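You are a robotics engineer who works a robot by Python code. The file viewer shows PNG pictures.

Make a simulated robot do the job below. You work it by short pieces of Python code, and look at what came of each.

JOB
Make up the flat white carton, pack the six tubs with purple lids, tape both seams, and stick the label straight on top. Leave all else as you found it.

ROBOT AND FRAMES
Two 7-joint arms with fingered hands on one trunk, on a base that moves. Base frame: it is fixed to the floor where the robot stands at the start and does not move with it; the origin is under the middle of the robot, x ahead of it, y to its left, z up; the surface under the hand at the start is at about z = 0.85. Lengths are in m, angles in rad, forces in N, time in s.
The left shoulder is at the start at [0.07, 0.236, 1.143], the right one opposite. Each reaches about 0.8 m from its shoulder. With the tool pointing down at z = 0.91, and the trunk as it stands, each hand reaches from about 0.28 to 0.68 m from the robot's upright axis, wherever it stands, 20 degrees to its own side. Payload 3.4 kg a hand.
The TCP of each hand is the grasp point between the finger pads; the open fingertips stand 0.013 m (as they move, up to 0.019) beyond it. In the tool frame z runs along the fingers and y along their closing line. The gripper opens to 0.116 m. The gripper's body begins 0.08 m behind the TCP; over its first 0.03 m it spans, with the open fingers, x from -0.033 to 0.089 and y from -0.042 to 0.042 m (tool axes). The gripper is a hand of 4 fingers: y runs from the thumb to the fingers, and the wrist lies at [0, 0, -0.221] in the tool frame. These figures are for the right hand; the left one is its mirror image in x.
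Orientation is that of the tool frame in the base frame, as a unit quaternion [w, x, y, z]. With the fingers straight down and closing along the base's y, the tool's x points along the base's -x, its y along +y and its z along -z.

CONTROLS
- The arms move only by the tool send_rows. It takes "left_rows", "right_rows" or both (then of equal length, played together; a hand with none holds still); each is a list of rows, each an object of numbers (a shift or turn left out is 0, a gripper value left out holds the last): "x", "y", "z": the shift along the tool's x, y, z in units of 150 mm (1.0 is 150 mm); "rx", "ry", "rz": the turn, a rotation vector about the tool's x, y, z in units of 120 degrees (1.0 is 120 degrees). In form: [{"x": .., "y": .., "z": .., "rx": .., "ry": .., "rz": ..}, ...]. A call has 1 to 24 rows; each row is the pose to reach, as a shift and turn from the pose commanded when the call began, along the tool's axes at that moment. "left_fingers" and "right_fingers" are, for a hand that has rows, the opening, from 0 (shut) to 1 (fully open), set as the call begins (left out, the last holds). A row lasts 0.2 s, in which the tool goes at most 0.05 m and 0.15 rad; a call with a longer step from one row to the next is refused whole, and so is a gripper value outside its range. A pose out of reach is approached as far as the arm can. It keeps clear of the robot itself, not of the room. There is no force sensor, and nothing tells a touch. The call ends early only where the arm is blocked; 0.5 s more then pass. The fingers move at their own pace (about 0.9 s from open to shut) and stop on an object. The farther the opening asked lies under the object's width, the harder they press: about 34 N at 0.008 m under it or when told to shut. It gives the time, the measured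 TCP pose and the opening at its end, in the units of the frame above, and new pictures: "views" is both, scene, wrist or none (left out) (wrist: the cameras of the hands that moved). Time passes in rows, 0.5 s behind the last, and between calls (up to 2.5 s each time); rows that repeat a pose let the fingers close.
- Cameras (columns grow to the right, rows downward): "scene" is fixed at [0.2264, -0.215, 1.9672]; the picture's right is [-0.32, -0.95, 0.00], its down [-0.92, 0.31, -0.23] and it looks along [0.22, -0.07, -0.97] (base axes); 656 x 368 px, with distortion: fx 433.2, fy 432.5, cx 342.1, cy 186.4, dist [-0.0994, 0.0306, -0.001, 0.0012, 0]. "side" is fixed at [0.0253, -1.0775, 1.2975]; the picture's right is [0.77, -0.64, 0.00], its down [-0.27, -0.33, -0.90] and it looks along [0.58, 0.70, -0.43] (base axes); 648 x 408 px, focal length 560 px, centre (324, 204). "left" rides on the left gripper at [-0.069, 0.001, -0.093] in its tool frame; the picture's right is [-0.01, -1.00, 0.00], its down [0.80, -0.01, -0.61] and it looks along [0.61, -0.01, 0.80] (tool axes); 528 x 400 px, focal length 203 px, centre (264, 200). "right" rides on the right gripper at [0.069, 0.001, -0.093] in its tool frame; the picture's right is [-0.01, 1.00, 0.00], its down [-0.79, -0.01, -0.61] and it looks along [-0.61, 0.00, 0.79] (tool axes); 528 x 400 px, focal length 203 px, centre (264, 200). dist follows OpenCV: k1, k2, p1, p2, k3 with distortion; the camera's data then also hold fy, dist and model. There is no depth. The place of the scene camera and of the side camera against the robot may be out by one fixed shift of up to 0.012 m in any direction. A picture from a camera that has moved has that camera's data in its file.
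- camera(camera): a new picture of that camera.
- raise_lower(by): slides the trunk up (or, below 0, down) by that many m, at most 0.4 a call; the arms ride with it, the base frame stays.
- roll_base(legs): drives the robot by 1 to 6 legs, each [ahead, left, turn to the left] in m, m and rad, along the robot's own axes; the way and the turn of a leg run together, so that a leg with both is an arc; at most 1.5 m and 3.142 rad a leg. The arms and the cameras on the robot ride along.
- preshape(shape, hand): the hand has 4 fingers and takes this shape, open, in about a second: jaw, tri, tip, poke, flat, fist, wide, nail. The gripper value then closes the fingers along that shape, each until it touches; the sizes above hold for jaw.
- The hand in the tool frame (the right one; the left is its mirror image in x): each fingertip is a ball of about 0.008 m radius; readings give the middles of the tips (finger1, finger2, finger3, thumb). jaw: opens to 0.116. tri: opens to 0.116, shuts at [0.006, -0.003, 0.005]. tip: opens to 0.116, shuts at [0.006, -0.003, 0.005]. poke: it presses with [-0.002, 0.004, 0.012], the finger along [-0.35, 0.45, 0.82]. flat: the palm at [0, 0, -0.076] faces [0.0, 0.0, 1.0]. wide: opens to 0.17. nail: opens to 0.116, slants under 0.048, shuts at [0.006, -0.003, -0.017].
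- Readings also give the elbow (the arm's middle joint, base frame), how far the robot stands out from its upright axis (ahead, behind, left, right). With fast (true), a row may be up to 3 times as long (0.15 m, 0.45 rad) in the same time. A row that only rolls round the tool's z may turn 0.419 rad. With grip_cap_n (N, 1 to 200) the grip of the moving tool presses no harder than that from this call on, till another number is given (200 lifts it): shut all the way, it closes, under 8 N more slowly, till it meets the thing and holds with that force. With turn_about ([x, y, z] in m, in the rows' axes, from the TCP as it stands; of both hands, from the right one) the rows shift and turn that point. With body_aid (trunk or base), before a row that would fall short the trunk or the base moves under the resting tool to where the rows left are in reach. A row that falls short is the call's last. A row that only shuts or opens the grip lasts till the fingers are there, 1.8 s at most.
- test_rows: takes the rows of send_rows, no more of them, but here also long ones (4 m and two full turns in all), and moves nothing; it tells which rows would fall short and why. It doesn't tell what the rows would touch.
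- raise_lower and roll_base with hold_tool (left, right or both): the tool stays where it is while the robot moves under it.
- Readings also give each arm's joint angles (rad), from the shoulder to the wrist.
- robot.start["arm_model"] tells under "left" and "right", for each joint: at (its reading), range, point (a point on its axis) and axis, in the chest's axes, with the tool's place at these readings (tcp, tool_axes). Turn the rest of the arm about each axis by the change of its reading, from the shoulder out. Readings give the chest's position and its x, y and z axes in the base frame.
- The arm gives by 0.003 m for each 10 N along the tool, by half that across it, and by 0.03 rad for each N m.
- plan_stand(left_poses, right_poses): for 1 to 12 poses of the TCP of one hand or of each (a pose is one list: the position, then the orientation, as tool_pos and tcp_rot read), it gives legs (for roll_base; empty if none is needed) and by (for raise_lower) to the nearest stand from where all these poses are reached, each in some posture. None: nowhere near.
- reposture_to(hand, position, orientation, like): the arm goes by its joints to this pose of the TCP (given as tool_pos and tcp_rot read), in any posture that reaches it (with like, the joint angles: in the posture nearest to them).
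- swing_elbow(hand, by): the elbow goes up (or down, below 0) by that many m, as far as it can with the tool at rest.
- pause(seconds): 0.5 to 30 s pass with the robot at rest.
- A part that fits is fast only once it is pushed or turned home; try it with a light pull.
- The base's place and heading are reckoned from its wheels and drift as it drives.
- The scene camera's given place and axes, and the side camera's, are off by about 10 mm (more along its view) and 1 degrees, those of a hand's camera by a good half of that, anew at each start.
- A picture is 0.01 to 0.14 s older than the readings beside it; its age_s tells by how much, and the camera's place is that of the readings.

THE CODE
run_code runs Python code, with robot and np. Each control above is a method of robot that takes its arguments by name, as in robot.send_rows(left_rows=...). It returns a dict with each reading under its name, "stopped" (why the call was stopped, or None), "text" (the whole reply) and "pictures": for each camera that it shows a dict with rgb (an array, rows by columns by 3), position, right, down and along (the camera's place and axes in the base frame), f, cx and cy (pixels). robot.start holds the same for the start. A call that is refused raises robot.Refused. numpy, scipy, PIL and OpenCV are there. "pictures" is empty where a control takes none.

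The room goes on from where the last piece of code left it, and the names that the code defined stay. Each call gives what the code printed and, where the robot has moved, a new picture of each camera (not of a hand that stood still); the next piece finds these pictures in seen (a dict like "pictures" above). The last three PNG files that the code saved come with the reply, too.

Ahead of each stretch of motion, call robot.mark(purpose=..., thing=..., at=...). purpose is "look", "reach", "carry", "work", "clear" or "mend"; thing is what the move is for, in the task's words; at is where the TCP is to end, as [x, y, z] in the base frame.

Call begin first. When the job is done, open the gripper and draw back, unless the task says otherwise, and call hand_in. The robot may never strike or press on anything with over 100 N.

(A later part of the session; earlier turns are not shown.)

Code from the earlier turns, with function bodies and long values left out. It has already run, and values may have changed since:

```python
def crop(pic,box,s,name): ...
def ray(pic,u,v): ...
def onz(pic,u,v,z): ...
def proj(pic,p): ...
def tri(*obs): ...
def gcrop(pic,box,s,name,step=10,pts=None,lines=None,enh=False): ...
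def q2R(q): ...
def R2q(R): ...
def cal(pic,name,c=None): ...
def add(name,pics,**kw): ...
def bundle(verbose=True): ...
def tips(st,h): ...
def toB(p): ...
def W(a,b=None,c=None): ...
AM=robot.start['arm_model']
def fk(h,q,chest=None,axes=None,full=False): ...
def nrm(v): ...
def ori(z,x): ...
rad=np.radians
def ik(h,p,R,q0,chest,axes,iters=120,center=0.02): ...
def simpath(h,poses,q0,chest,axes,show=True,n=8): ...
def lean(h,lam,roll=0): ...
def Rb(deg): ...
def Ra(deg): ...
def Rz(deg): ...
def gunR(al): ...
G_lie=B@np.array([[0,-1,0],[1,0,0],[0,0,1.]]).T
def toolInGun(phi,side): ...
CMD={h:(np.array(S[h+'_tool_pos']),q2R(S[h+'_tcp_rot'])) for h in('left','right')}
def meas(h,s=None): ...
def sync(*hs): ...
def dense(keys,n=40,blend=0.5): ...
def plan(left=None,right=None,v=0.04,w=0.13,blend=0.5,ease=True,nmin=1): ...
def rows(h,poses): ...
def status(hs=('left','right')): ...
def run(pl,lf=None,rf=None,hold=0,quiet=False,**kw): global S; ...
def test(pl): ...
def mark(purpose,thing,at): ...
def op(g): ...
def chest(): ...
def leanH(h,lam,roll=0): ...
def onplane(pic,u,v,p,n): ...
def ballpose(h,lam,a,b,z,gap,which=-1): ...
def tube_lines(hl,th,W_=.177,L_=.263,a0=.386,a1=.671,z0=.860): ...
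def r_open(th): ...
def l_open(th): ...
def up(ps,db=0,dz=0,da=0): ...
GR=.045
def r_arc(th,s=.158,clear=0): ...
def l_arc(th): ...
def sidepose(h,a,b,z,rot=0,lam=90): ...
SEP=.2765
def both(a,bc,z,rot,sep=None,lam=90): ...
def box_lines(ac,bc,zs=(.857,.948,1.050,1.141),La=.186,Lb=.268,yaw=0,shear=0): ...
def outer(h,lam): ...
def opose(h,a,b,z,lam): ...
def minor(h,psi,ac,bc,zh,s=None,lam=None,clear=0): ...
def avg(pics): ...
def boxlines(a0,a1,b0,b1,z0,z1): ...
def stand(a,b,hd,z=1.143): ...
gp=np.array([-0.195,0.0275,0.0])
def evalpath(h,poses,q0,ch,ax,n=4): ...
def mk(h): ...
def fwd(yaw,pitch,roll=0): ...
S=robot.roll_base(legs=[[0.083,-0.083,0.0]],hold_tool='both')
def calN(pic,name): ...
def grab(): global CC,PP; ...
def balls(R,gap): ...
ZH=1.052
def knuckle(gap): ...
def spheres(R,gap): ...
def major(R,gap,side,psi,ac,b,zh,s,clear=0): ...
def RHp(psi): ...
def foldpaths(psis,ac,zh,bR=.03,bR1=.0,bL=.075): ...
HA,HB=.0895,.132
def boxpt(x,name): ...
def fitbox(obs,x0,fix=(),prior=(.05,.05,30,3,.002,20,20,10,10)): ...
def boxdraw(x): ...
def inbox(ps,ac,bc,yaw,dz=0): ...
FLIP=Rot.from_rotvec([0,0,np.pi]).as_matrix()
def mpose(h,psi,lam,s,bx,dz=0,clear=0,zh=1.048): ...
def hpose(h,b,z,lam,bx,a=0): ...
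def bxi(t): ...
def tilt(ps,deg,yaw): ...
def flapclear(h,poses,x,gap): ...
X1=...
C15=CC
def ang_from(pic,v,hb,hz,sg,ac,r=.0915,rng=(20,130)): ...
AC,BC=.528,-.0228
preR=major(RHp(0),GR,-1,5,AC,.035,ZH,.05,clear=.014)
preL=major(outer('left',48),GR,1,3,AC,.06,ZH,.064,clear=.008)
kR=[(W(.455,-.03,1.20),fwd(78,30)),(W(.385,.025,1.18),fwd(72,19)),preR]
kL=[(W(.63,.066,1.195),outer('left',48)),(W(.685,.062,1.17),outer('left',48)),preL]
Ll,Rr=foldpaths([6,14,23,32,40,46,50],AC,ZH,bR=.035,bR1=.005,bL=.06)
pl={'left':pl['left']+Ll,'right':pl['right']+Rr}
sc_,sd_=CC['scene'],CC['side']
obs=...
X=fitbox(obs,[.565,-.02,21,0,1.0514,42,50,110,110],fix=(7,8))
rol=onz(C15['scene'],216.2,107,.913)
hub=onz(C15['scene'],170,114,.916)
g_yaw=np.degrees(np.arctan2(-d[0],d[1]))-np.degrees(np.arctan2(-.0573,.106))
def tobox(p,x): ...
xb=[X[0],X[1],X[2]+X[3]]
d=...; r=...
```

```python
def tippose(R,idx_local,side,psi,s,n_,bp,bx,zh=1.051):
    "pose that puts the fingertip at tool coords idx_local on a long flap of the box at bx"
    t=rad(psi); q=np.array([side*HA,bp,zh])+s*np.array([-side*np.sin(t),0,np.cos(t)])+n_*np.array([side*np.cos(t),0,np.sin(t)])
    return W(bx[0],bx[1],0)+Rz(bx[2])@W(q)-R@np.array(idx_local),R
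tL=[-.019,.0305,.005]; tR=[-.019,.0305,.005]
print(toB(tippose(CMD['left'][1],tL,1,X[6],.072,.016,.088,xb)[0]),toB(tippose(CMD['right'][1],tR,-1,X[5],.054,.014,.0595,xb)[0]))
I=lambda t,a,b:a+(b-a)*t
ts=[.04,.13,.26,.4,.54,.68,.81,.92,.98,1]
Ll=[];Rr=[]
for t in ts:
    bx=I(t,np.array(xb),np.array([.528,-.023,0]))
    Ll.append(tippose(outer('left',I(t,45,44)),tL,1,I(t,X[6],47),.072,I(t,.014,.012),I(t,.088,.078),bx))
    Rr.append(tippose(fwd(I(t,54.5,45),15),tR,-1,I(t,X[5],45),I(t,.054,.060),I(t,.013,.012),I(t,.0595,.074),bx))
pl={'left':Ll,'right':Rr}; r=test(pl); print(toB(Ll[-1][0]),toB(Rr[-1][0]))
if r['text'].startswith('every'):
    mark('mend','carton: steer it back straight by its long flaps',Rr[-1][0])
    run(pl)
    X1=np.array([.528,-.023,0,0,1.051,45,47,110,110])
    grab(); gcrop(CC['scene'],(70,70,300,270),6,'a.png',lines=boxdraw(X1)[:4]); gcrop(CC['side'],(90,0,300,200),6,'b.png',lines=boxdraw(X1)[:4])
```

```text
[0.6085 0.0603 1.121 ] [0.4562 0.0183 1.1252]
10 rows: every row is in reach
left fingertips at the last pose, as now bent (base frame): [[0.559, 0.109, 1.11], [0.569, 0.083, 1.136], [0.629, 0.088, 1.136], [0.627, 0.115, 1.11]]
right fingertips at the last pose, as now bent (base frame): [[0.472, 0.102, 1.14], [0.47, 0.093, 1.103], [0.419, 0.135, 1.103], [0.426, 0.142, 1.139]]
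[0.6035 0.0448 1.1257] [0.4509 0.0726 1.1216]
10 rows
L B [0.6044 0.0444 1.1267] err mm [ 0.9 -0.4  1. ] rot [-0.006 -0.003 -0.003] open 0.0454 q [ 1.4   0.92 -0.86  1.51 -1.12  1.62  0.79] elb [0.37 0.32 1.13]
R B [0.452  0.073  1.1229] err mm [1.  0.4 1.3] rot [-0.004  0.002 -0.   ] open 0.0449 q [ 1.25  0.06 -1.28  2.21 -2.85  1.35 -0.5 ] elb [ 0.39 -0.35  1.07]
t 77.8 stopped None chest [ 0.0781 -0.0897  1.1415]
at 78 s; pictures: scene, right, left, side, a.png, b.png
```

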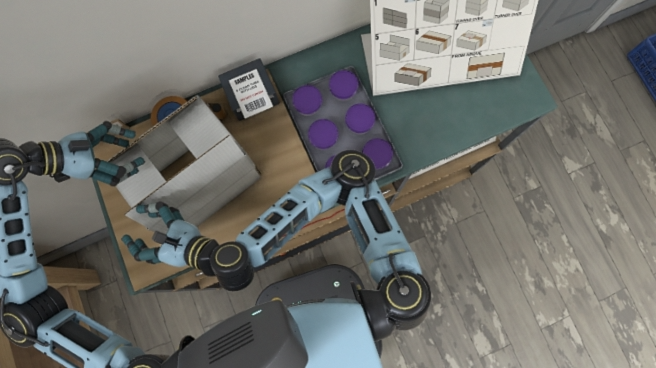

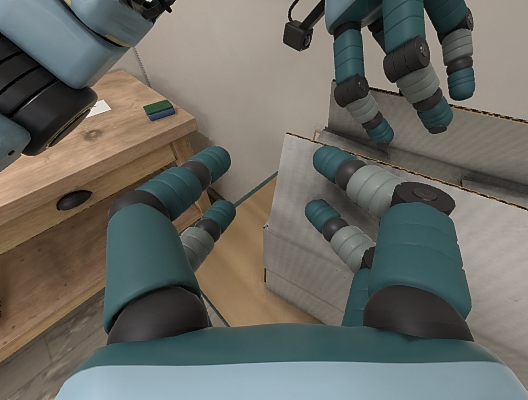

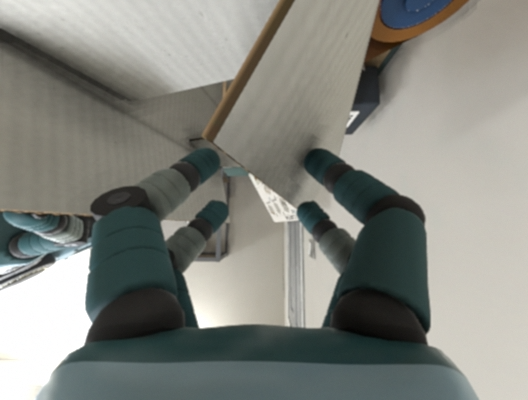

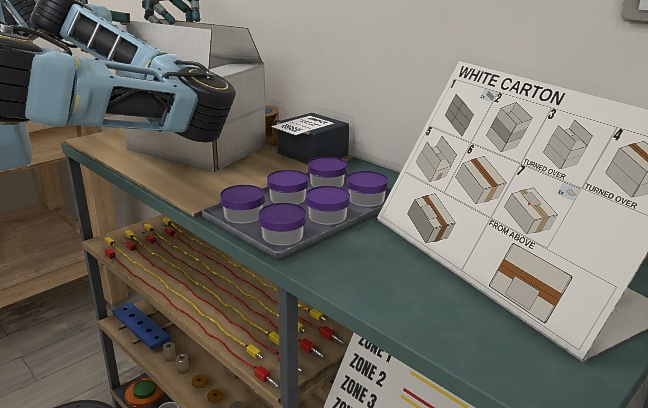

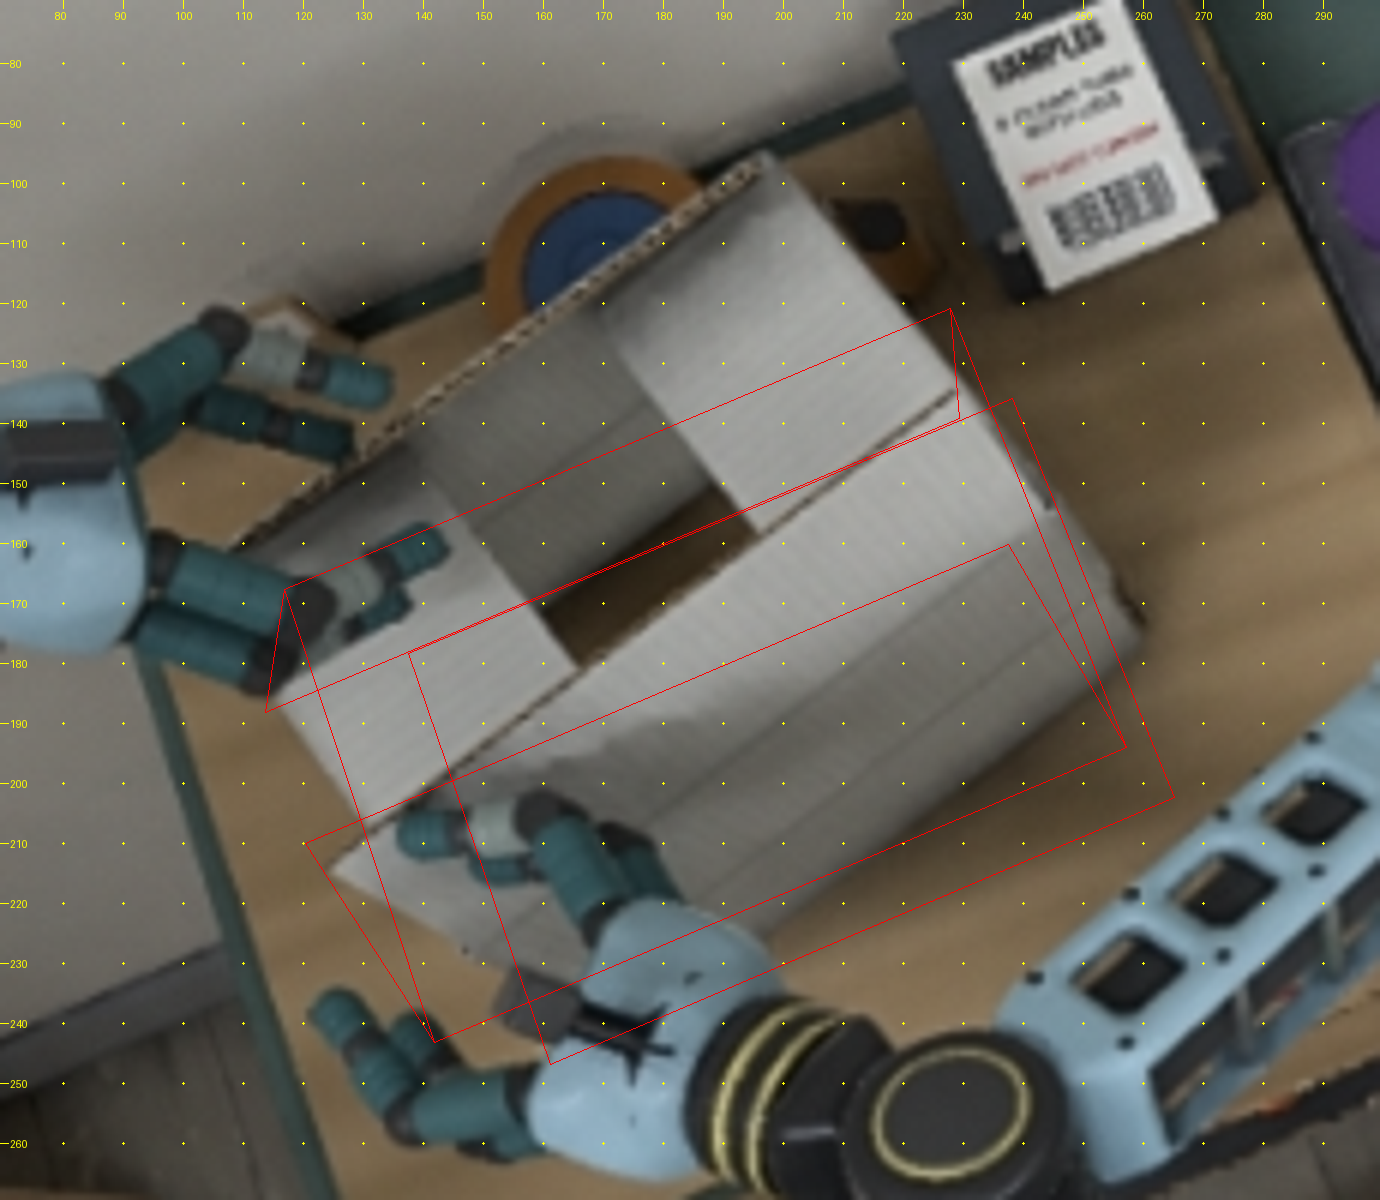

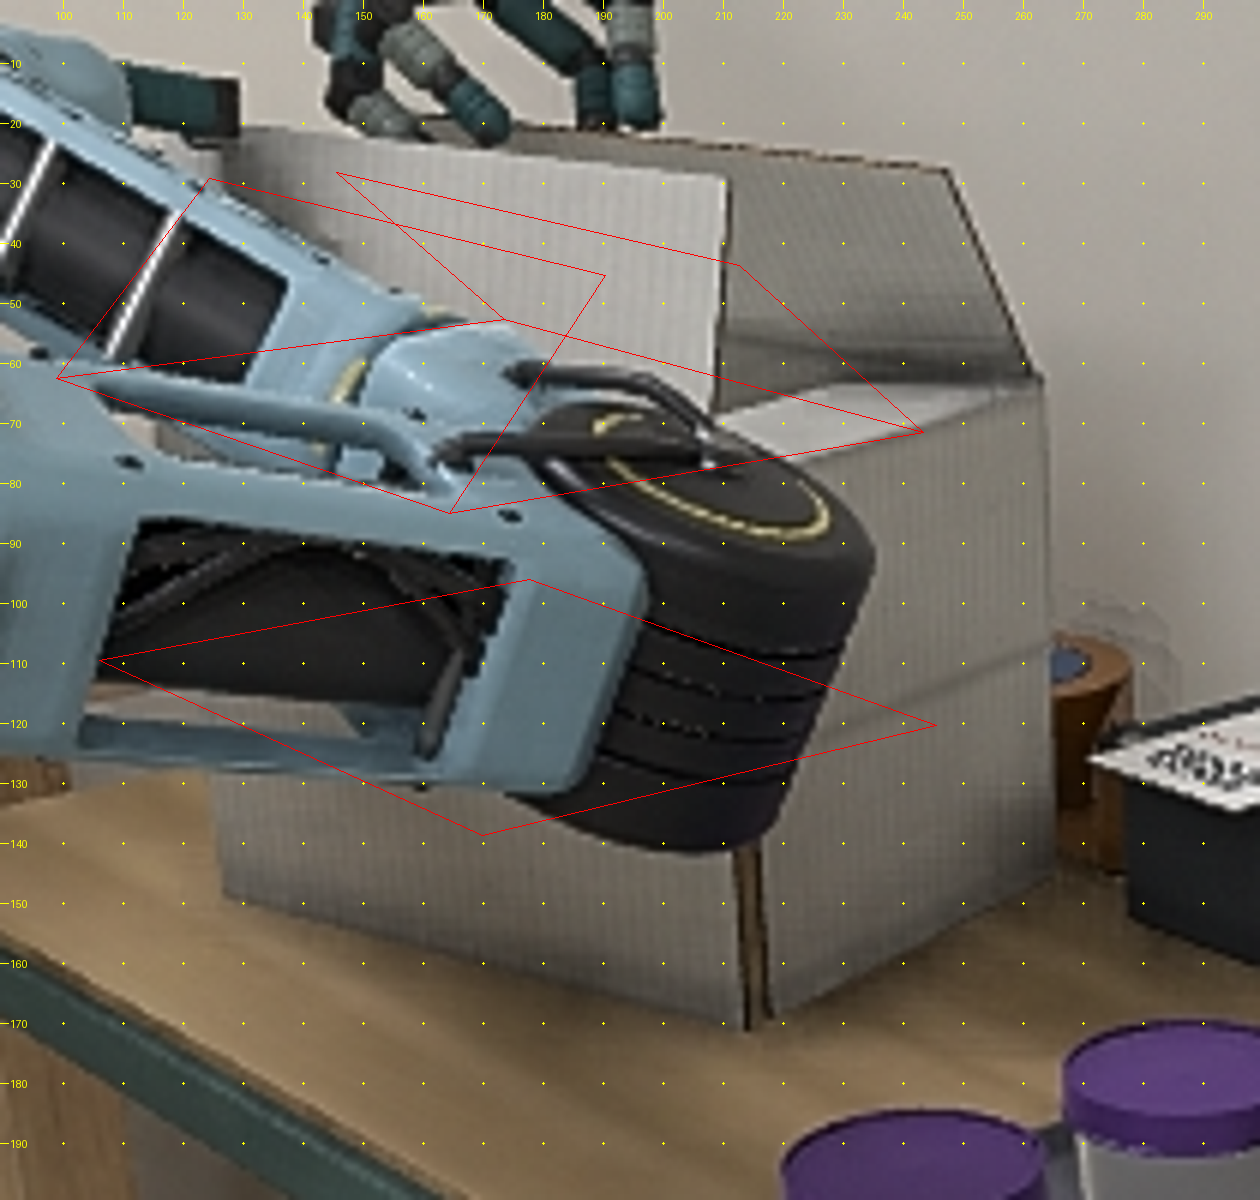

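```python
import inspect
grab()
status()
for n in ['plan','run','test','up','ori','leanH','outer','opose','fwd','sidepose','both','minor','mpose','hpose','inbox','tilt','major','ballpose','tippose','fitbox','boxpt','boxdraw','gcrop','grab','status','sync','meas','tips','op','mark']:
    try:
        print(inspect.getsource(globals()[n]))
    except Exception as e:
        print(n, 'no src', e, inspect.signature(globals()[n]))
from PIL import Image
Image.fromarray(PP['scene']['rgb']).resize((1312,736),Image.LANCZOS).save('s.png')
Image.fromarray(PP['side']['rgb']).resize((1296,816),Image.LANCZOS).save('d.png')
Image.fromarray(np.hstack([PP['left']['rgb'],PP['right']['rgb']])).resize((1584,600),Image.LANCZOS).save('h.png')
```

```text
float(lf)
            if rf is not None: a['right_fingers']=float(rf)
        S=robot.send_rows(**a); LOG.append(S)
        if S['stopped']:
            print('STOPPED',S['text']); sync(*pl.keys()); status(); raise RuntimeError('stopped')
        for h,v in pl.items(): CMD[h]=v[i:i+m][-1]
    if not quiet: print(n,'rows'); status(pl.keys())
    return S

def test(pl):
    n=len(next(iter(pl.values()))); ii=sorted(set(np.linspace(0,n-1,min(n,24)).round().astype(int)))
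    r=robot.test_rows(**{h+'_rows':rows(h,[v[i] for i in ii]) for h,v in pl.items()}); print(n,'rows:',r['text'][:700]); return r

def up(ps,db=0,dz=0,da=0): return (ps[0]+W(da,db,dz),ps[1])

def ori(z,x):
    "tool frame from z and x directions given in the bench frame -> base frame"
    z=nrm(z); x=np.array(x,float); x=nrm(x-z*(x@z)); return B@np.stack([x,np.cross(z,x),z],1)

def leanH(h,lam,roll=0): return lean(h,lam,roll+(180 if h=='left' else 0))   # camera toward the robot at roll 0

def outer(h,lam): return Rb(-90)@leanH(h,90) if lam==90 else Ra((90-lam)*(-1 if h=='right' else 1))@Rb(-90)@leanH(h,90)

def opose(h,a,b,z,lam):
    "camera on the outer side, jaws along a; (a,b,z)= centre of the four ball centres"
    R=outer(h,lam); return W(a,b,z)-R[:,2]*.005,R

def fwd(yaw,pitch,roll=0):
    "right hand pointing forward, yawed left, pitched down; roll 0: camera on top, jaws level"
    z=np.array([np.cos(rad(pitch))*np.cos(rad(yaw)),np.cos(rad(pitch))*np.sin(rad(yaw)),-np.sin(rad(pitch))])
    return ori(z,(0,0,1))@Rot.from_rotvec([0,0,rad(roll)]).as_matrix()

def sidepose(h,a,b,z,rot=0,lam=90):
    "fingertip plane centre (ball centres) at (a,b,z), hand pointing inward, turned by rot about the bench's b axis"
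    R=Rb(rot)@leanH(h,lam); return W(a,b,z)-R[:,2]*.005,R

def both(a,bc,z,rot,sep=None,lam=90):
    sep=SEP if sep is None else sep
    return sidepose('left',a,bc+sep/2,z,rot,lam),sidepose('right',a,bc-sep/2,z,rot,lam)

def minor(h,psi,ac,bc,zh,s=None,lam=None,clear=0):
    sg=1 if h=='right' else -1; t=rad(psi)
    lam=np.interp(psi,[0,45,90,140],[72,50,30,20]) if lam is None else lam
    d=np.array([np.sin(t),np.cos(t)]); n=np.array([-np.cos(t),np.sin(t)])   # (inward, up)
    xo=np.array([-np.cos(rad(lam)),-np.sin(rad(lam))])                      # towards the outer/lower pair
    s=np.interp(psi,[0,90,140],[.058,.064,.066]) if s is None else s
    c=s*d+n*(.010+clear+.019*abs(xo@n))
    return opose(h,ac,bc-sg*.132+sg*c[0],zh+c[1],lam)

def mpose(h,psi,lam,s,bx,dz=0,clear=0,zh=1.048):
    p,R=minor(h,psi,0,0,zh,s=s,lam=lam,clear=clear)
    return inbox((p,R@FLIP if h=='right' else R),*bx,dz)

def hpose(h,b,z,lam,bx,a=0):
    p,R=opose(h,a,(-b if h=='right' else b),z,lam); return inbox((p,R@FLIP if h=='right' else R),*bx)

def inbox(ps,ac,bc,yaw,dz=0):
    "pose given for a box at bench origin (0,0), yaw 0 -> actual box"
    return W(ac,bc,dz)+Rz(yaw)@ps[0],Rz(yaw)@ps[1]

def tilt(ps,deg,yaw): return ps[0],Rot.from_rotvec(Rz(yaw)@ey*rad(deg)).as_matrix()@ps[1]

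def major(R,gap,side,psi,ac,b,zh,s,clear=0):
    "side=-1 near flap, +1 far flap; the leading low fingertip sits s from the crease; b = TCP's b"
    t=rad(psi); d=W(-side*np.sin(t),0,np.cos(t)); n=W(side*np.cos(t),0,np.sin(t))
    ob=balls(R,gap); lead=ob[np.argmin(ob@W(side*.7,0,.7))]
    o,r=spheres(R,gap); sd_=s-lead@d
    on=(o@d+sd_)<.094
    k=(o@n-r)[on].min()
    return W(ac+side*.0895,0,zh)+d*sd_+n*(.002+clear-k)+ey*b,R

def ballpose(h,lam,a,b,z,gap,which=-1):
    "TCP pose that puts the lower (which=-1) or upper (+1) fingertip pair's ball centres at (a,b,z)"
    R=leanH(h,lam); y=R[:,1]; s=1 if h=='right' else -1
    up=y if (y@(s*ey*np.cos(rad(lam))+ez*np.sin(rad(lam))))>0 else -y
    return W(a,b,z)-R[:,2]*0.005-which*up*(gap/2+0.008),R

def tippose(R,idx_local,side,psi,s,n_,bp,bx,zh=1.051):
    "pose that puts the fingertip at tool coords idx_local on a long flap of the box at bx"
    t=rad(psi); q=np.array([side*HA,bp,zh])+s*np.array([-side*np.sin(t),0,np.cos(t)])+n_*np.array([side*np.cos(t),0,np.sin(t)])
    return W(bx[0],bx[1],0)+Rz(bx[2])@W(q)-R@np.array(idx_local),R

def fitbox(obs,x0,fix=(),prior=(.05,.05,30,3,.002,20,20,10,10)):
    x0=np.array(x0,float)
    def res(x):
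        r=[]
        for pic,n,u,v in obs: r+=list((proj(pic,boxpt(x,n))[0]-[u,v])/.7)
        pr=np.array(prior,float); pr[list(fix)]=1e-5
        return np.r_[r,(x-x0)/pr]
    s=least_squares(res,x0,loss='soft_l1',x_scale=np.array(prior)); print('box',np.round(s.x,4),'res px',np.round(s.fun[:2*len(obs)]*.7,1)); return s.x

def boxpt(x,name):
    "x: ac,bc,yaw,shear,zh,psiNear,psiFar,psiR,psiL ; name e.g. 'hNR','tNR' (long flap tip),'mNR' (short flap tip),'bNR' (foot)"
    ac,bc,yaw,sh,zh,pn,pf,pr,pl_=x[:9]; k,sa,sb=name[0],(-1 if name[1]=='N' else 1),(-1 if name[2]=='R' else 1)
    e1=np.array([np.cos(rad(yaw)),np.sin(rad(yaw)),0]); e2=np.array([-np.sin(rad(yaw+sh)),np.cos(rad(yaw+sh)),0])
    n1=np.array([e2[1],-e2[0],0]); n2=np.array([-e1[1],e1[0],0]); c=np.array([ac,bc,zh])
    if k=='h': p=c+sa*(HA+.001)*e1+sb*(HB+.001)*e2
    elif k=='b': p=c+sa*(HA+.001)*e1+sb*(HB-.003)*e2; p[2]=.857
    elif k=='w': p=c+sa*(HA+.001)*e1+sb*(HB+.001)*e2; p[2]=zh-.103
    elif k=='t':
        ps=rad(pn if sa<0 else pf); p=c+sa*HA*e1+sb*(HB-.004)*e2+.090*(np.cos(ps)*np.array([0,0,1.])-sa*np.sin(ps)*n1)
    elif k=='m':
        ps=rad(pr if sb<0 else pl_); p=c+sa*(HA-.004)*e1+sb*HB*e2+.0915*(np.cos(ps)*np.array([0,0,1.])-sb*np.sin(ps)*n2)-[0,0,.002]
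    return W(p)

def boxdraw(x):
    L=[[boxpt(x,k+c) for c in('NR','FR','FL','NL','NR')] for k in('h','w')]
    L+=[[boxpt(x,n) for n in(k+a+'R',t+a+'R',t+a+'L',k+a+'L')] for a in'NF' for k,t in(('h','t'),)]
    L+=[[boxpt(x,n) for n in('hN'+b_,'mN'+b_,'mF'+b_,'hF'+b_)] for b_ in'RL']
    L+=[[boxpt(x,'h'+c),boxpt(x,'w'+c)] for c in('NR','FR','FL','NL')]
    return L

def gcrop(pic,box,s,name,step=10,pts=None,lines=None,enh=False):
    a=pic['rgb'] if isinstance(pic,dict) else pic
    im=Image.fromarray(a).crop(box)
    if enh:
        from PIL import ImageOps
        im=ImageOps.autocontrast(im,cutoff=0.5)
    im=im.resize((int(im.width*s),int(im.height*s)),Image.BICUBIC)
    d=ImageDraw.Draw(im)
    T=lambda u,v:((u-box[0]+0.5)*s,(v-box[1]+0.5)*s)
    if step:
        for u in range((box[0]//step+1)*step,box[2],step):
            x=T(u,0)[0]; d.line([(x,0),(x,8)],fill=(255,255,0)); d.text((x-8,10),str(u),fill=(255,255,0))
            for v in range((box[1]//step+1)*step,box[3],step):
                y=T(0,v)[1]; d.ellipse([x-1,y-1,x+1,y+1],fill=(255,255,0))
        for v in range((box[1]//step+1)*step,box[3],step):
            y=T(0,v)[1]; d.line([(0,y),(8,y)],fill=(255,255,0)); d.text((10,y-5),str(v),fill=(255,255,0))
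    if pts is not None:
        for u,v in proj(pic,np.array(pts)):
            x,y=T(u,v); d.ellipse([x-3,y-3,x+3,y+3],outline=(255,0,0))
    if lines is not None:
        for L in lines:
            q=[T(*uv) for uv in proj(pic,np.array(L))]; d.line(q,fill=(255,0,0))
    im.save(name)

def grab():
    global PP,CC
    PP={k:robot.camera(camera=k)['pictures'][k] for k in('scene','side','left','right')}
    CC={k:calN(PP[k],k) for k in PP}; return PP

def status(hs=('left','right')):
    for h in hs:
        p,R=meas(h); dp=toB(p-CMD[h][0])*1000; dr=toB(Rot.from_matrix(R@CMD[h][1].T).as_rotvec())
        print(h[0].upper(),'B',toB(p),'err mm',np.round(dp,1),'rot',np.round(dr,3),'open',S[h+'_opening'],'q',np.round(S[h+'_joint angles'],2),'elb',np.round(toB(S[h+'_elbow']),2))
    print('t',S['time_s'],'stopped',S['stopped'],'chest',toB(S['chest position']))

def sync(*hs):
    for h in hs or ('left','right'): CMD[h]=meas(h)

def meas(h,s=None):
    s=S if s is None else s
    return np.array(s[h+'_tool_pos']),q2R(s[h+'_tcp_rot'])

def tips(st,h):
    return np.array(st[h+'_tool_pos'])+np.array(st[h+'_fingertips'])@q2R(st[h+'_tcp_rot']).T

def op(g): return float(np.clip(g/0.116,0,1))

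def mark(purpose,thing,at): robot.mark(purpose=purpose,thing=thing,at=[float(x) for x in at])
at 78 s; pictures: s.png, d.png, h.png
```

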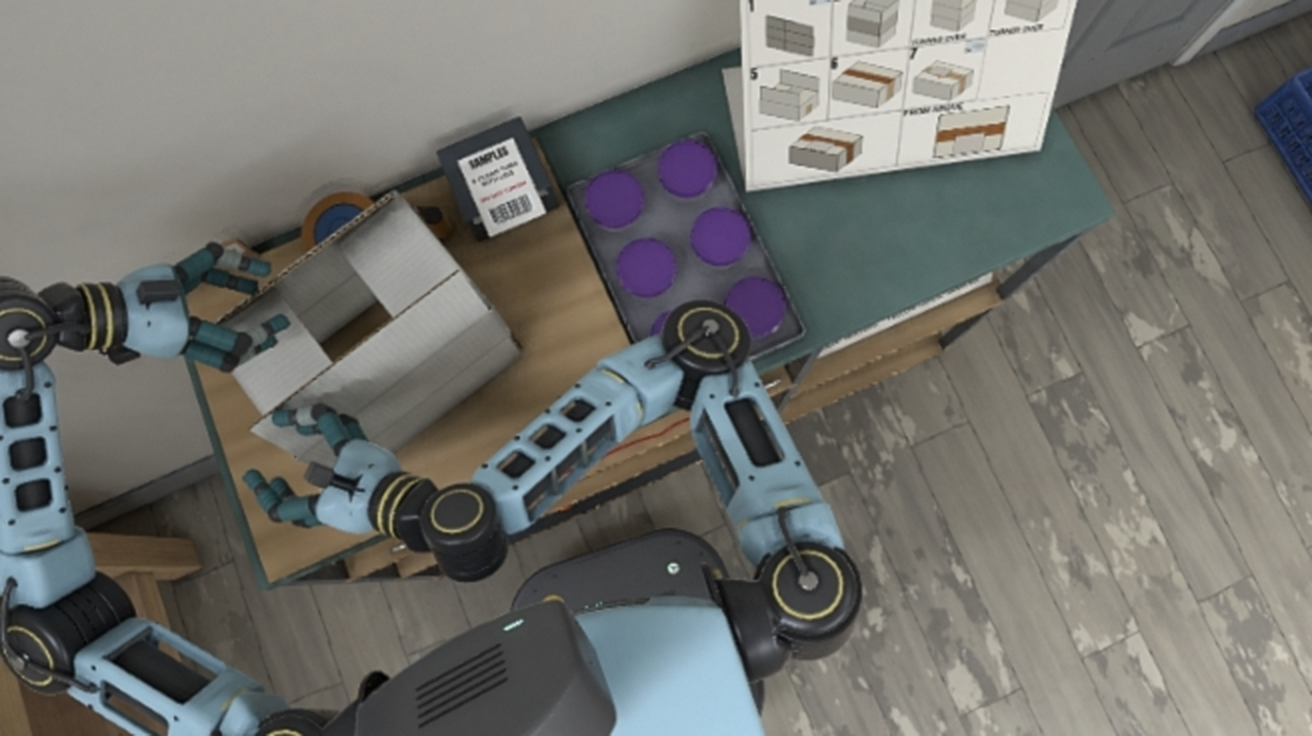

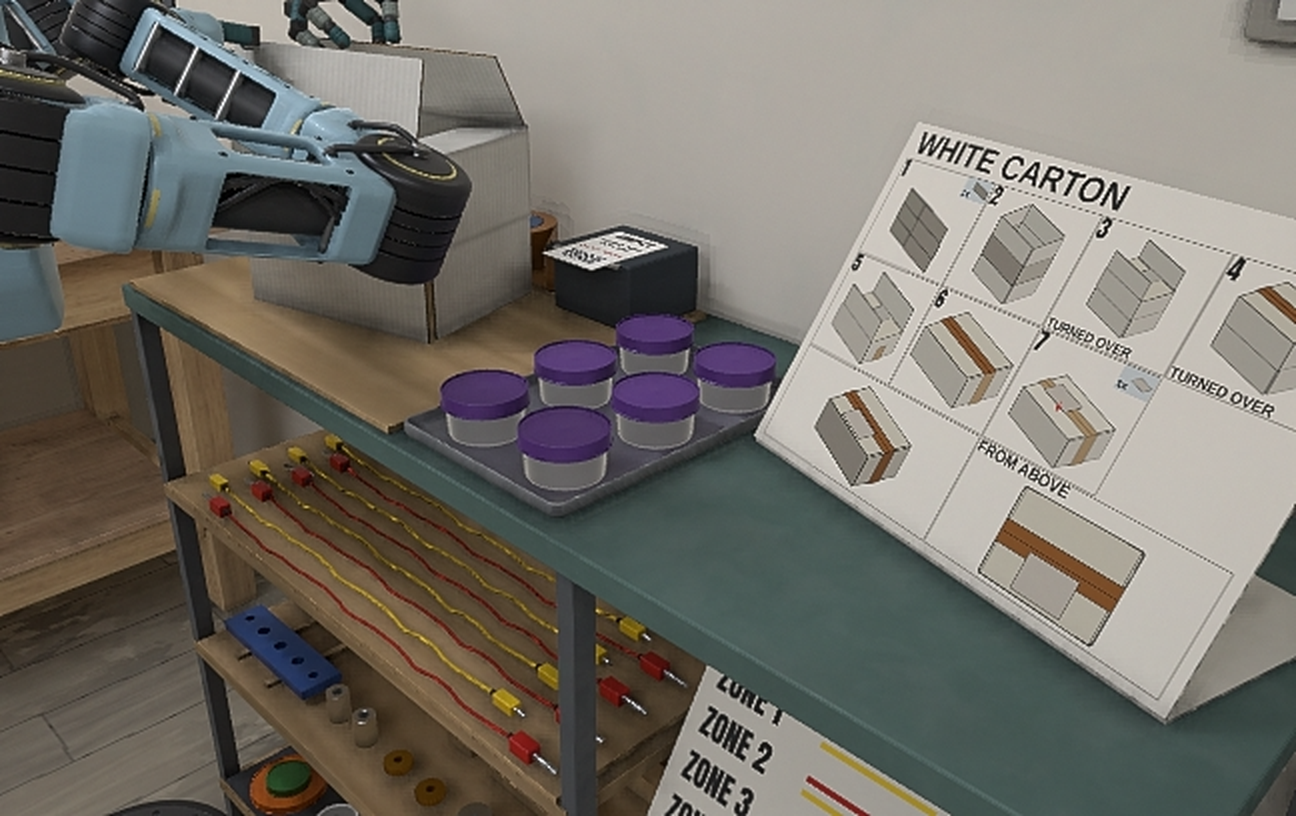

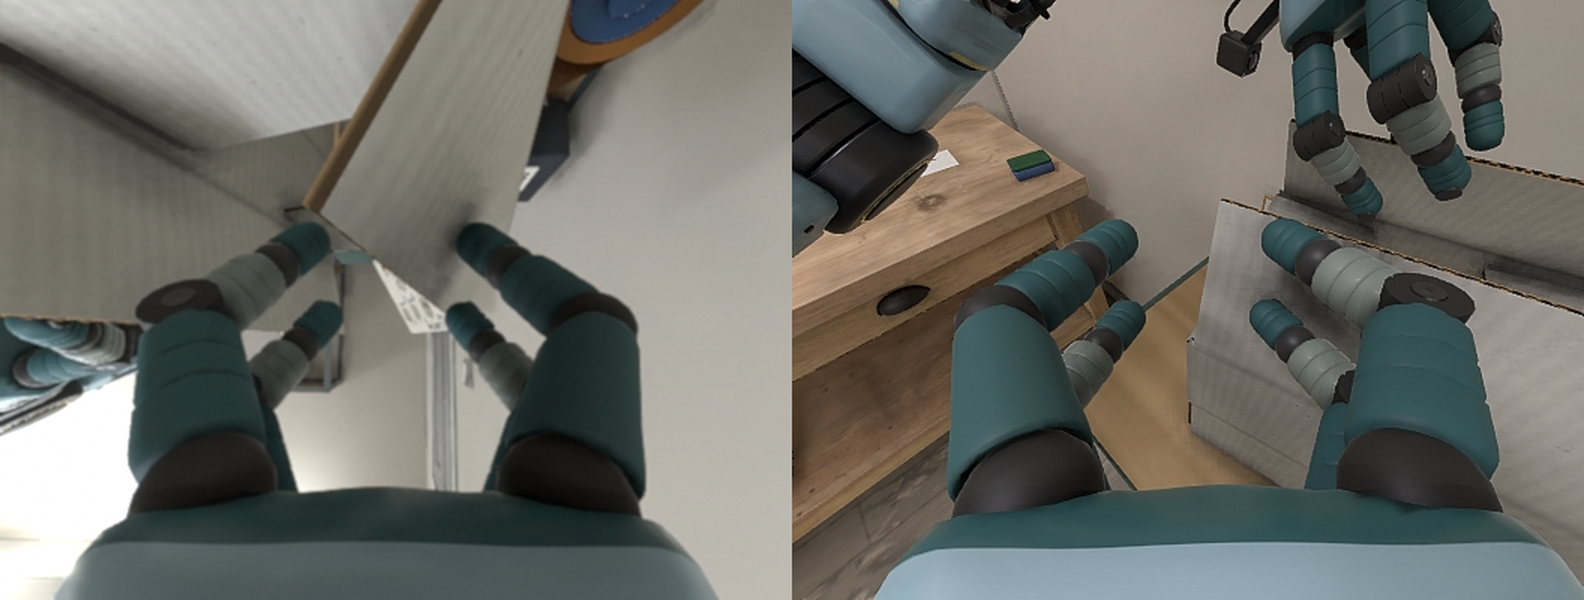

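```python
status()
print(HA,HB,SEP,GR,FLIP, G_lie, gp)
```

```text
L B [0.6044 0.0444 1.1267] err mm [ 0.9 -0.4  1. ] rot [-0.006 -0.003 -0.003] open 0.0454 q [ 1.4   0.92 -0.86  1.51 -1.12  1.62  0.79] elb [0.37 0.32 1.13]
R B [0.452  0.073  1.1229] err mm [1.  0.4 1.3] rot [-0.004  0.002 -0.   ] open 0.0449 q [ 1.25  0.06 -1.28  2.21 -2.85  1.35 -0.5 ] elb [ 0.39 -0.35  1.07]
t 77.8 stopped None chest [ 0.0781 -0.0897  1.1415]
0.0895 0.132 0.2765 0.045 [[-1. -0.  0.]
 [ 0. -1.  0.]
 [ 0.  0.  1.]] [[ 0.0958  0.9954  0.    ]
 [-0.9954  0.0958  0.    ]
 [ 0.      0.      1.    ]] [-0.195   0.0275  0.    ]
at 78 s; pictures: none, as the robot has not moved
```

```python
sc,sd=CC['scene'],CC['side']
obs=[(sc,'hFR',197,95),(sc,'tNR',229,134.5),(sc,'tNL',124.5,215),(sc,'hNR',245,153),(sc,'bNR',260,176),(sd,'bNR',214,171),(sd,'bNL',126.5,148.5),(sd,'bFR',265,146),(sd,'tNR',210.5,29),(sd,'tFR',247.5,27.5),(sd,'hFR',263,62.5)]
X=fitbox(obs,[.575,-.01,16,0,1.051,20,25,110,110])
gcrop(sc,(90,70,290,250),6,'s.png',lines=boxdraw(X))
gcrop(sd,(100,0,300,190),6,'d.png',lines=boxdraw(X))
gcrop(CC['right'],(200,60,528,380),3.5,'h.png',step=20,lines=boxdraw(X))
```

```text
box [  0.5832  -0.0112  16.5504  -1.085    1.052   10.9271  29.8326 110.     110.    ] res px [ 0.3  0.1 -0.3  1.1 -0.6  0.7  0.3  0.4 -0.3 -0.5  1.3  0.3  0.3  0.1 -0.8  0.5  0.9  0.1 -0.  -0.   0.3 -0.2]
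at 78 s; pictures: s.png, d.png, h.png
```

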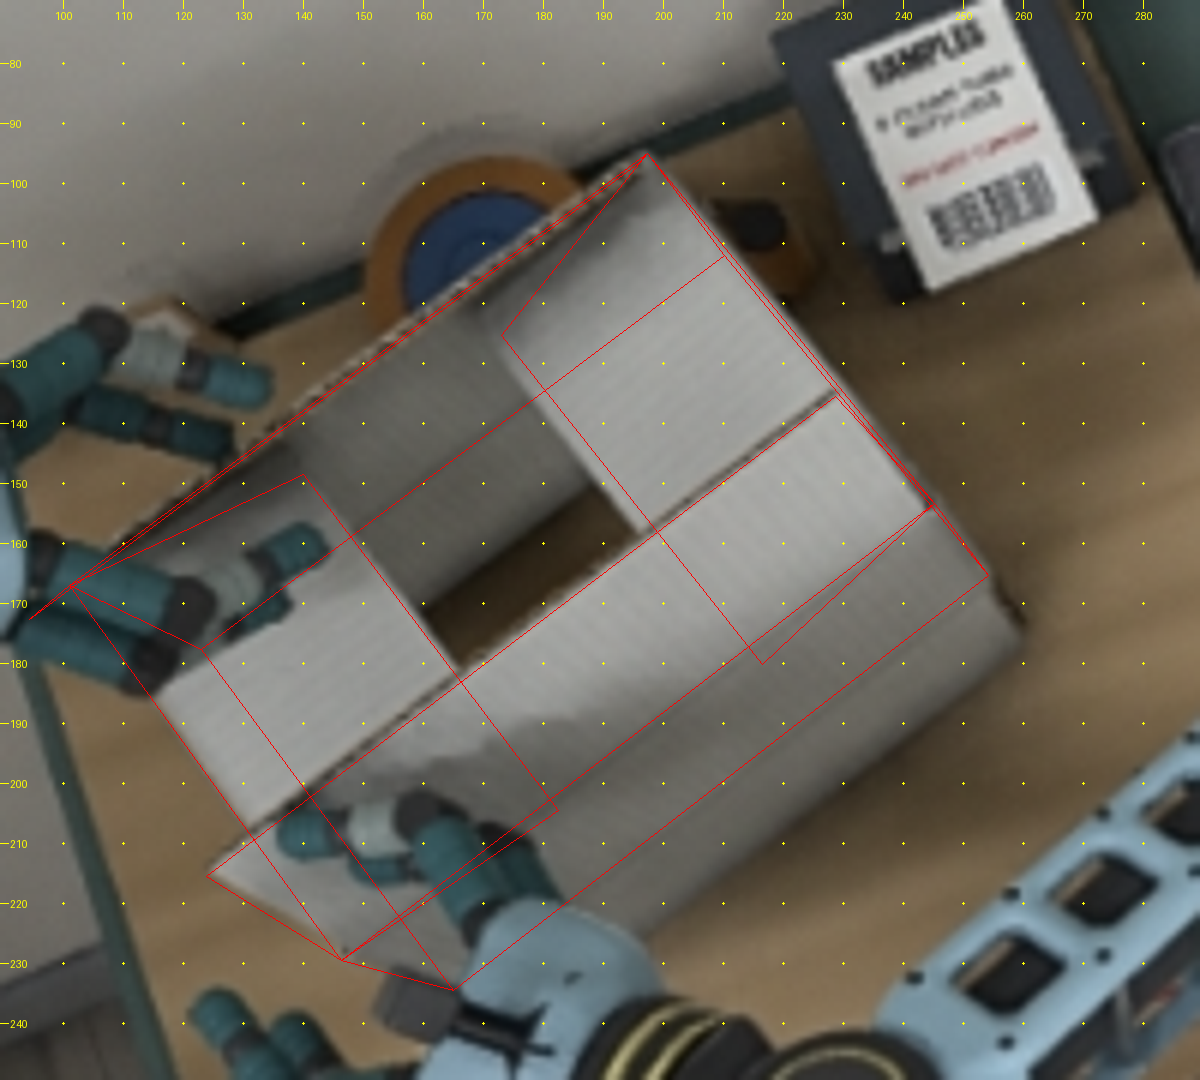

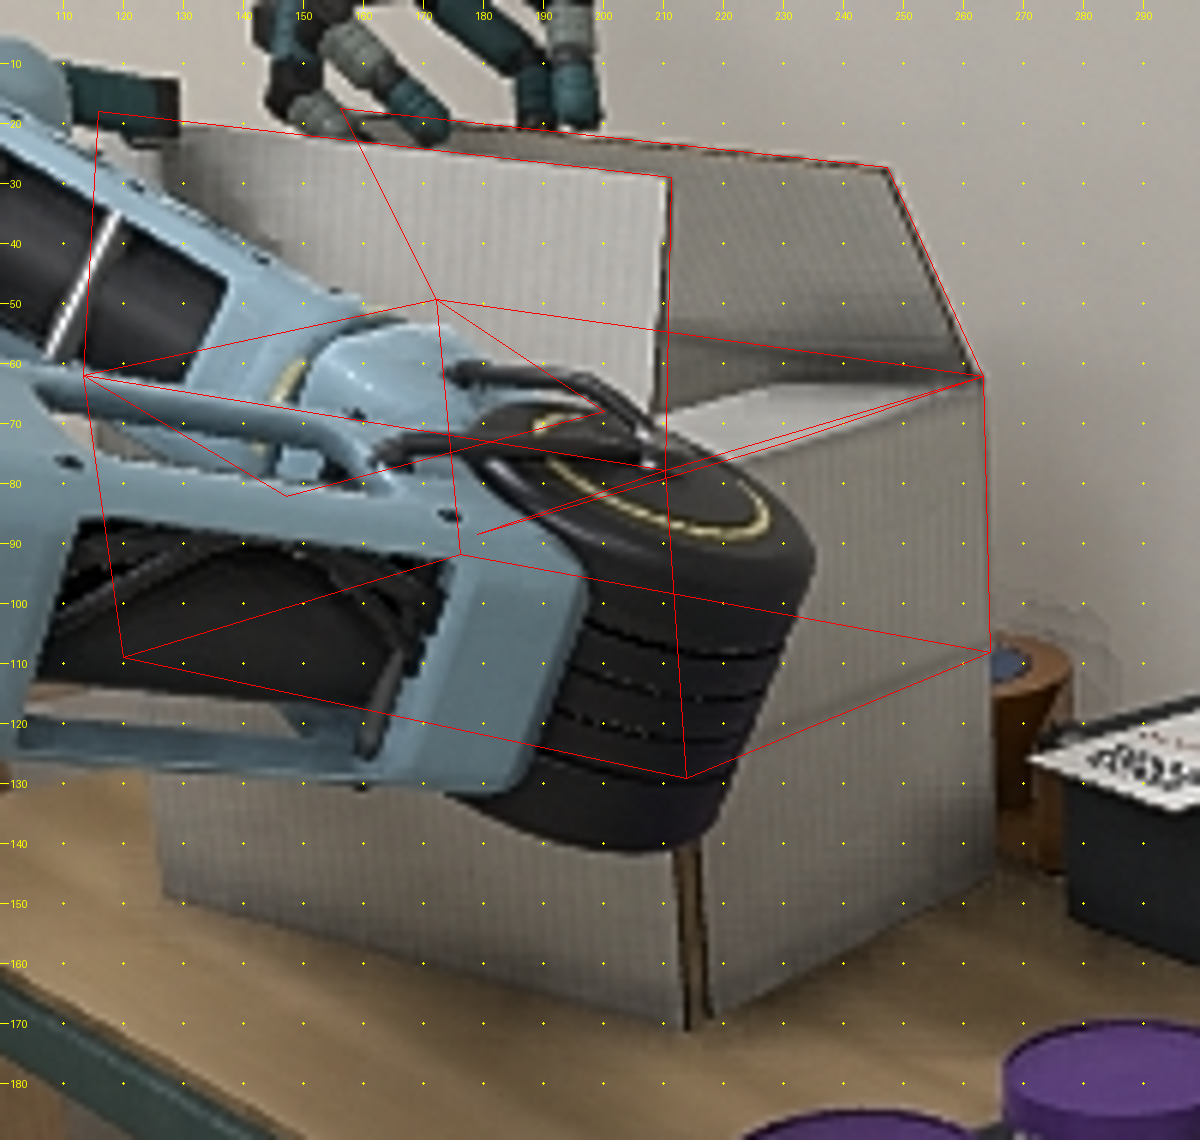

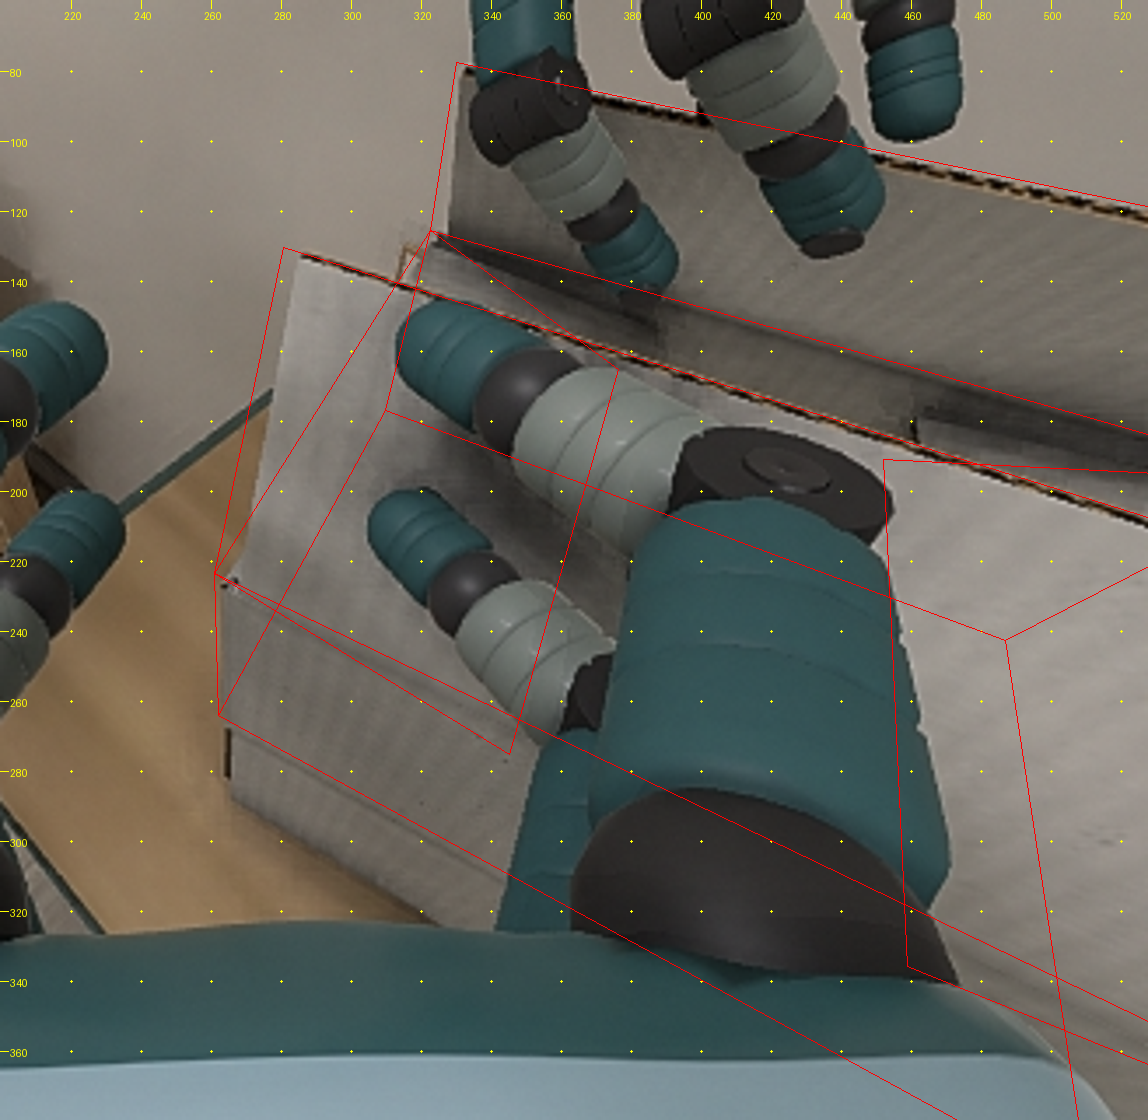

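```python
BX=(X[0]-.001,X[1],16.2); PSF=29.5
def pinch(bx,psi=PSF,s=.066,bp=.045,lam=25,zh=1.052):
    R=Rb(-psi)@outer('left',lam); t=rad(psi)
    p=W(HA-s*np.sin(t),bp,zh+s*np.cos(t))-R[:,2]*.005
    return inbox((p,R),*bx)
def flapco(P,bx,side,psi,zh=1.052):
    q=toB((Rz(-bx[2])@(np.atleast_2d(P)-W(bx[0],bx[1],0)).T).T) if False else np.array([toB(Rz(-bx[2])@(p-W(bx[0],bx[1],0))) for p in np.atleast_2d(P)])
    t=rad(psi); r=q-[side*HA,0,zh]
    return np.stack([r@[-side*np.sin(t),0,np.cos(t)],r@[side*np.cos(t),0,np.sin(t)],r[:,1]],1)
print(np.round(flapco(tips(S,'left'),BX,1,PSF),4))
NOM=(.528,-.023,0)
pr0=(W(.402,.02,1.125),fwd(45,15))
pl=plan(left=[pinch(BX)],right=[pr0],v=.02,w=.11)
for p,R in pl['left']:
    print(np.round(flapco(p+balls(R,.03),BX,1,PSF)[:,:2].ravel(),3))
for p,R in pl['right']:
    print(np.round(flapco(p+balls(R,.045),BX,-1,11)[:,:2].ravel(),3))
test(pl)
ch,ax=chest()
simpath('left',[('pinch',*pinch(BX)),('nom',*pinch(NOM))],S['left_joint angles'],ch,ax)
simpath('right',[('back',*pr0),('hold',W(.528,.0,1.082),fwd(45,15))],S['right_joint angles'],ch,ax)
print(AM['right']['range'],AM['left']['range'])
```

```text
[[ 0.0897 -0.0404  0.0656]
 [ 0.1157 -0.0342  0.0389]
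 [ 0.087   0.0184  0.0214]
 [ 0.0602  0.0115  0.0475]]
[ 0.109 -0.029  0.089  0.011  0.083 -0.034  0.063  0.005]
[ 0.104 -0.029  0.086  0.013  0.079 -0.033  0.061  0.009]
[ 0.099 -0.028  0.084  0.015  0.075 -0.031  0.06   0.012]
[ 0.093 -0.027  0.082  0.017  0.071 -0.03   0.059  0.015]
[ 0.088 -0.026  0.079  0.019  0.067 -0.028  0.059  0.017]
[ 0.082 -0.025  0.077  0.02   0.064 -0.026  0.058  0.02 ]
[ 0.077 -0.024  0.075  0.022  0.06  -0.024  0.058  0.022]
[ 0.074 -0.023  0.074  0.023  0.058 -0.023  0.058  0.023]
[0.086 0.012 0.081 0.041 0.049 0.013 0.043 0.042]
[0.085 0.021 0.079 0.049 0.047 0.022 0.042 0.051]
[0.084 0.029 0.078 0.058 0.046 0.031 0.041 0.06 ]
[0.083 0.038 0.077 0.067 0.045 0.039 0.039 0.068]
[0.081 0.047 0.076 0.075 0.044 0.048 0.038 0.077]
[0.08  0.055 0.075 0.084 0.043 0.057 0.037 0.086]
[0.079 0.064 0.073 0.093 0.041 0.065 0.036 0.094]
[0.079 0.068 0.073 0.097 0.041 0.069 0.035 0.098]
8 rows: every row is in reach
left fingertips at the last pose, as now bent (base frame): [[0.59, 0.115, 1.088], [0.596, 0.08, 1.102], [0.645, 0.1, 1.132], [0.64, 0.135, 1.118]]
right fingertips at the last pose, as now bent (base frame): [[0.428, 0.045, 1.143], [0.423, 0.038, 1.106], [0.375, 0.078, 1.106], [0.382, 0.085, 1.143]]
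l pinch      err 0.000 worst 0.000 q [ 1.62  1.04 -1.16  1.98 -1.72  1.42  1.21] elb [0.35 0.34 1.16]
l nom        err 0.000 worst 0.000 q [ 1.67  1.1  -1.19  2.05 -1.52  1.33  0.97] elb [0.34 0.35 1.17]
r back       err 0.000 worst 0.000 q [ 1.67  0.28 -1.45  2.48 -2.69  1.35 -0.08] elb [ 0.39 -0.4   1.17]
r hold       err 0.000 worst 0.000 q [ 1.54  0.48 -1.56  2.21 -2.8   0.88 -0.24] elb [ 0.37 -0.46  1.14]
[[-1.15192, 2.96706], [-0.40143, 2.56563], [-2.56563, 2.56563], [0.03491, 2.51327], [-2.86234, 2.86234], [-2.00713, 2.00713], [-3.00197, 3.00197]] [[-1.15192, 2.96706], [-0.40143, 2.56563], [-2.56563, 2.56563], [0.03491, 2.51327], [-2.86234, 2.86234], [-2.00713, 2.00713], [-3.00197, 3.00197]]
at 78 s; pictures: scene, side
```

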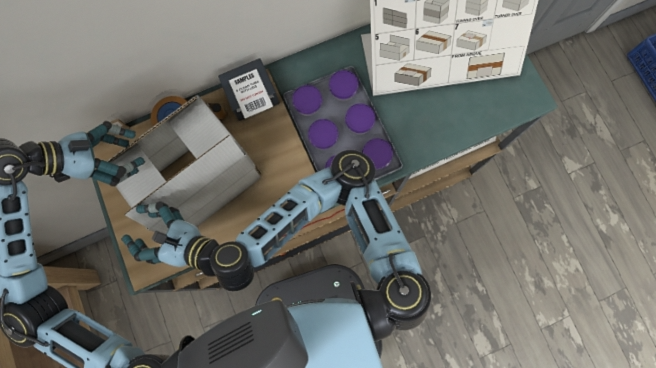

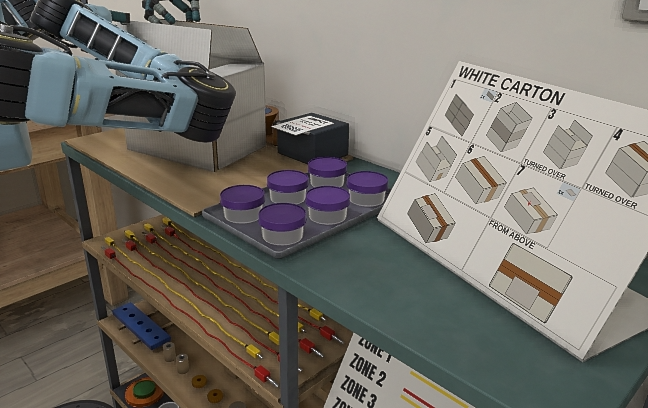

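```python
mark('mend','carton (pinch the far flap to draw it straight)',pinch(BX)[0])
pl=plan(left=[pinch(BX)],right=[pr0],v=.025,w=.135)
n=len(pl['left']);print(n)
run({h:v[:n-2] for h,v in pl.items()},lf=op(.034),quiet=True)
run({h:v[n-2:] for h,v in pl.items()},lf=0,hold=3,grip_cap_n=18)
print(np.round(flapco(tips(S,'left'),BX,1,PSF),4))
grab()
gcrop(CC['scene'],(70,60,290,260),5,'s.png',lines=boxdraw(X))
gcrop(CC['side'],(100,0,300,190),5,'d.png',lines=boxdraw(X))
```

```text
7
5 rows
L B [0.6225 0.0484 1.1147] err mm [ 0.8 -1.   1.3] rot [-0.003 -0.003 -0.008] open 0.0026 q [ 1.51  1.02 -1.02  2.   -1.76  1.48  1.2 ] elb [0.35 0.34 1.15]
R B [0.4033 0.0212 1.124 ] err mm [ 1.3  1.2 -1. ] rot [-0.004  0.002 -0.   ] open 0.0449 q [ 1.23  0.18 -1.26  2.49 -2.84  1.5  -0.45] elb [ 0.38 -0.38  1.06]
t 81.5 stopped None chest [ 0.0794 -0.0904  1.1447]
[[ 0.0594 -0.0035  0.0612]
 [ 0.0764 -0.0045  0.0277]
 [ 0.076   0.0102  0.0266]
 [ 0.0604  0.0109  0.0607]]
at 82 s; pictures: scene, right, left, side, s.png, d.png
```

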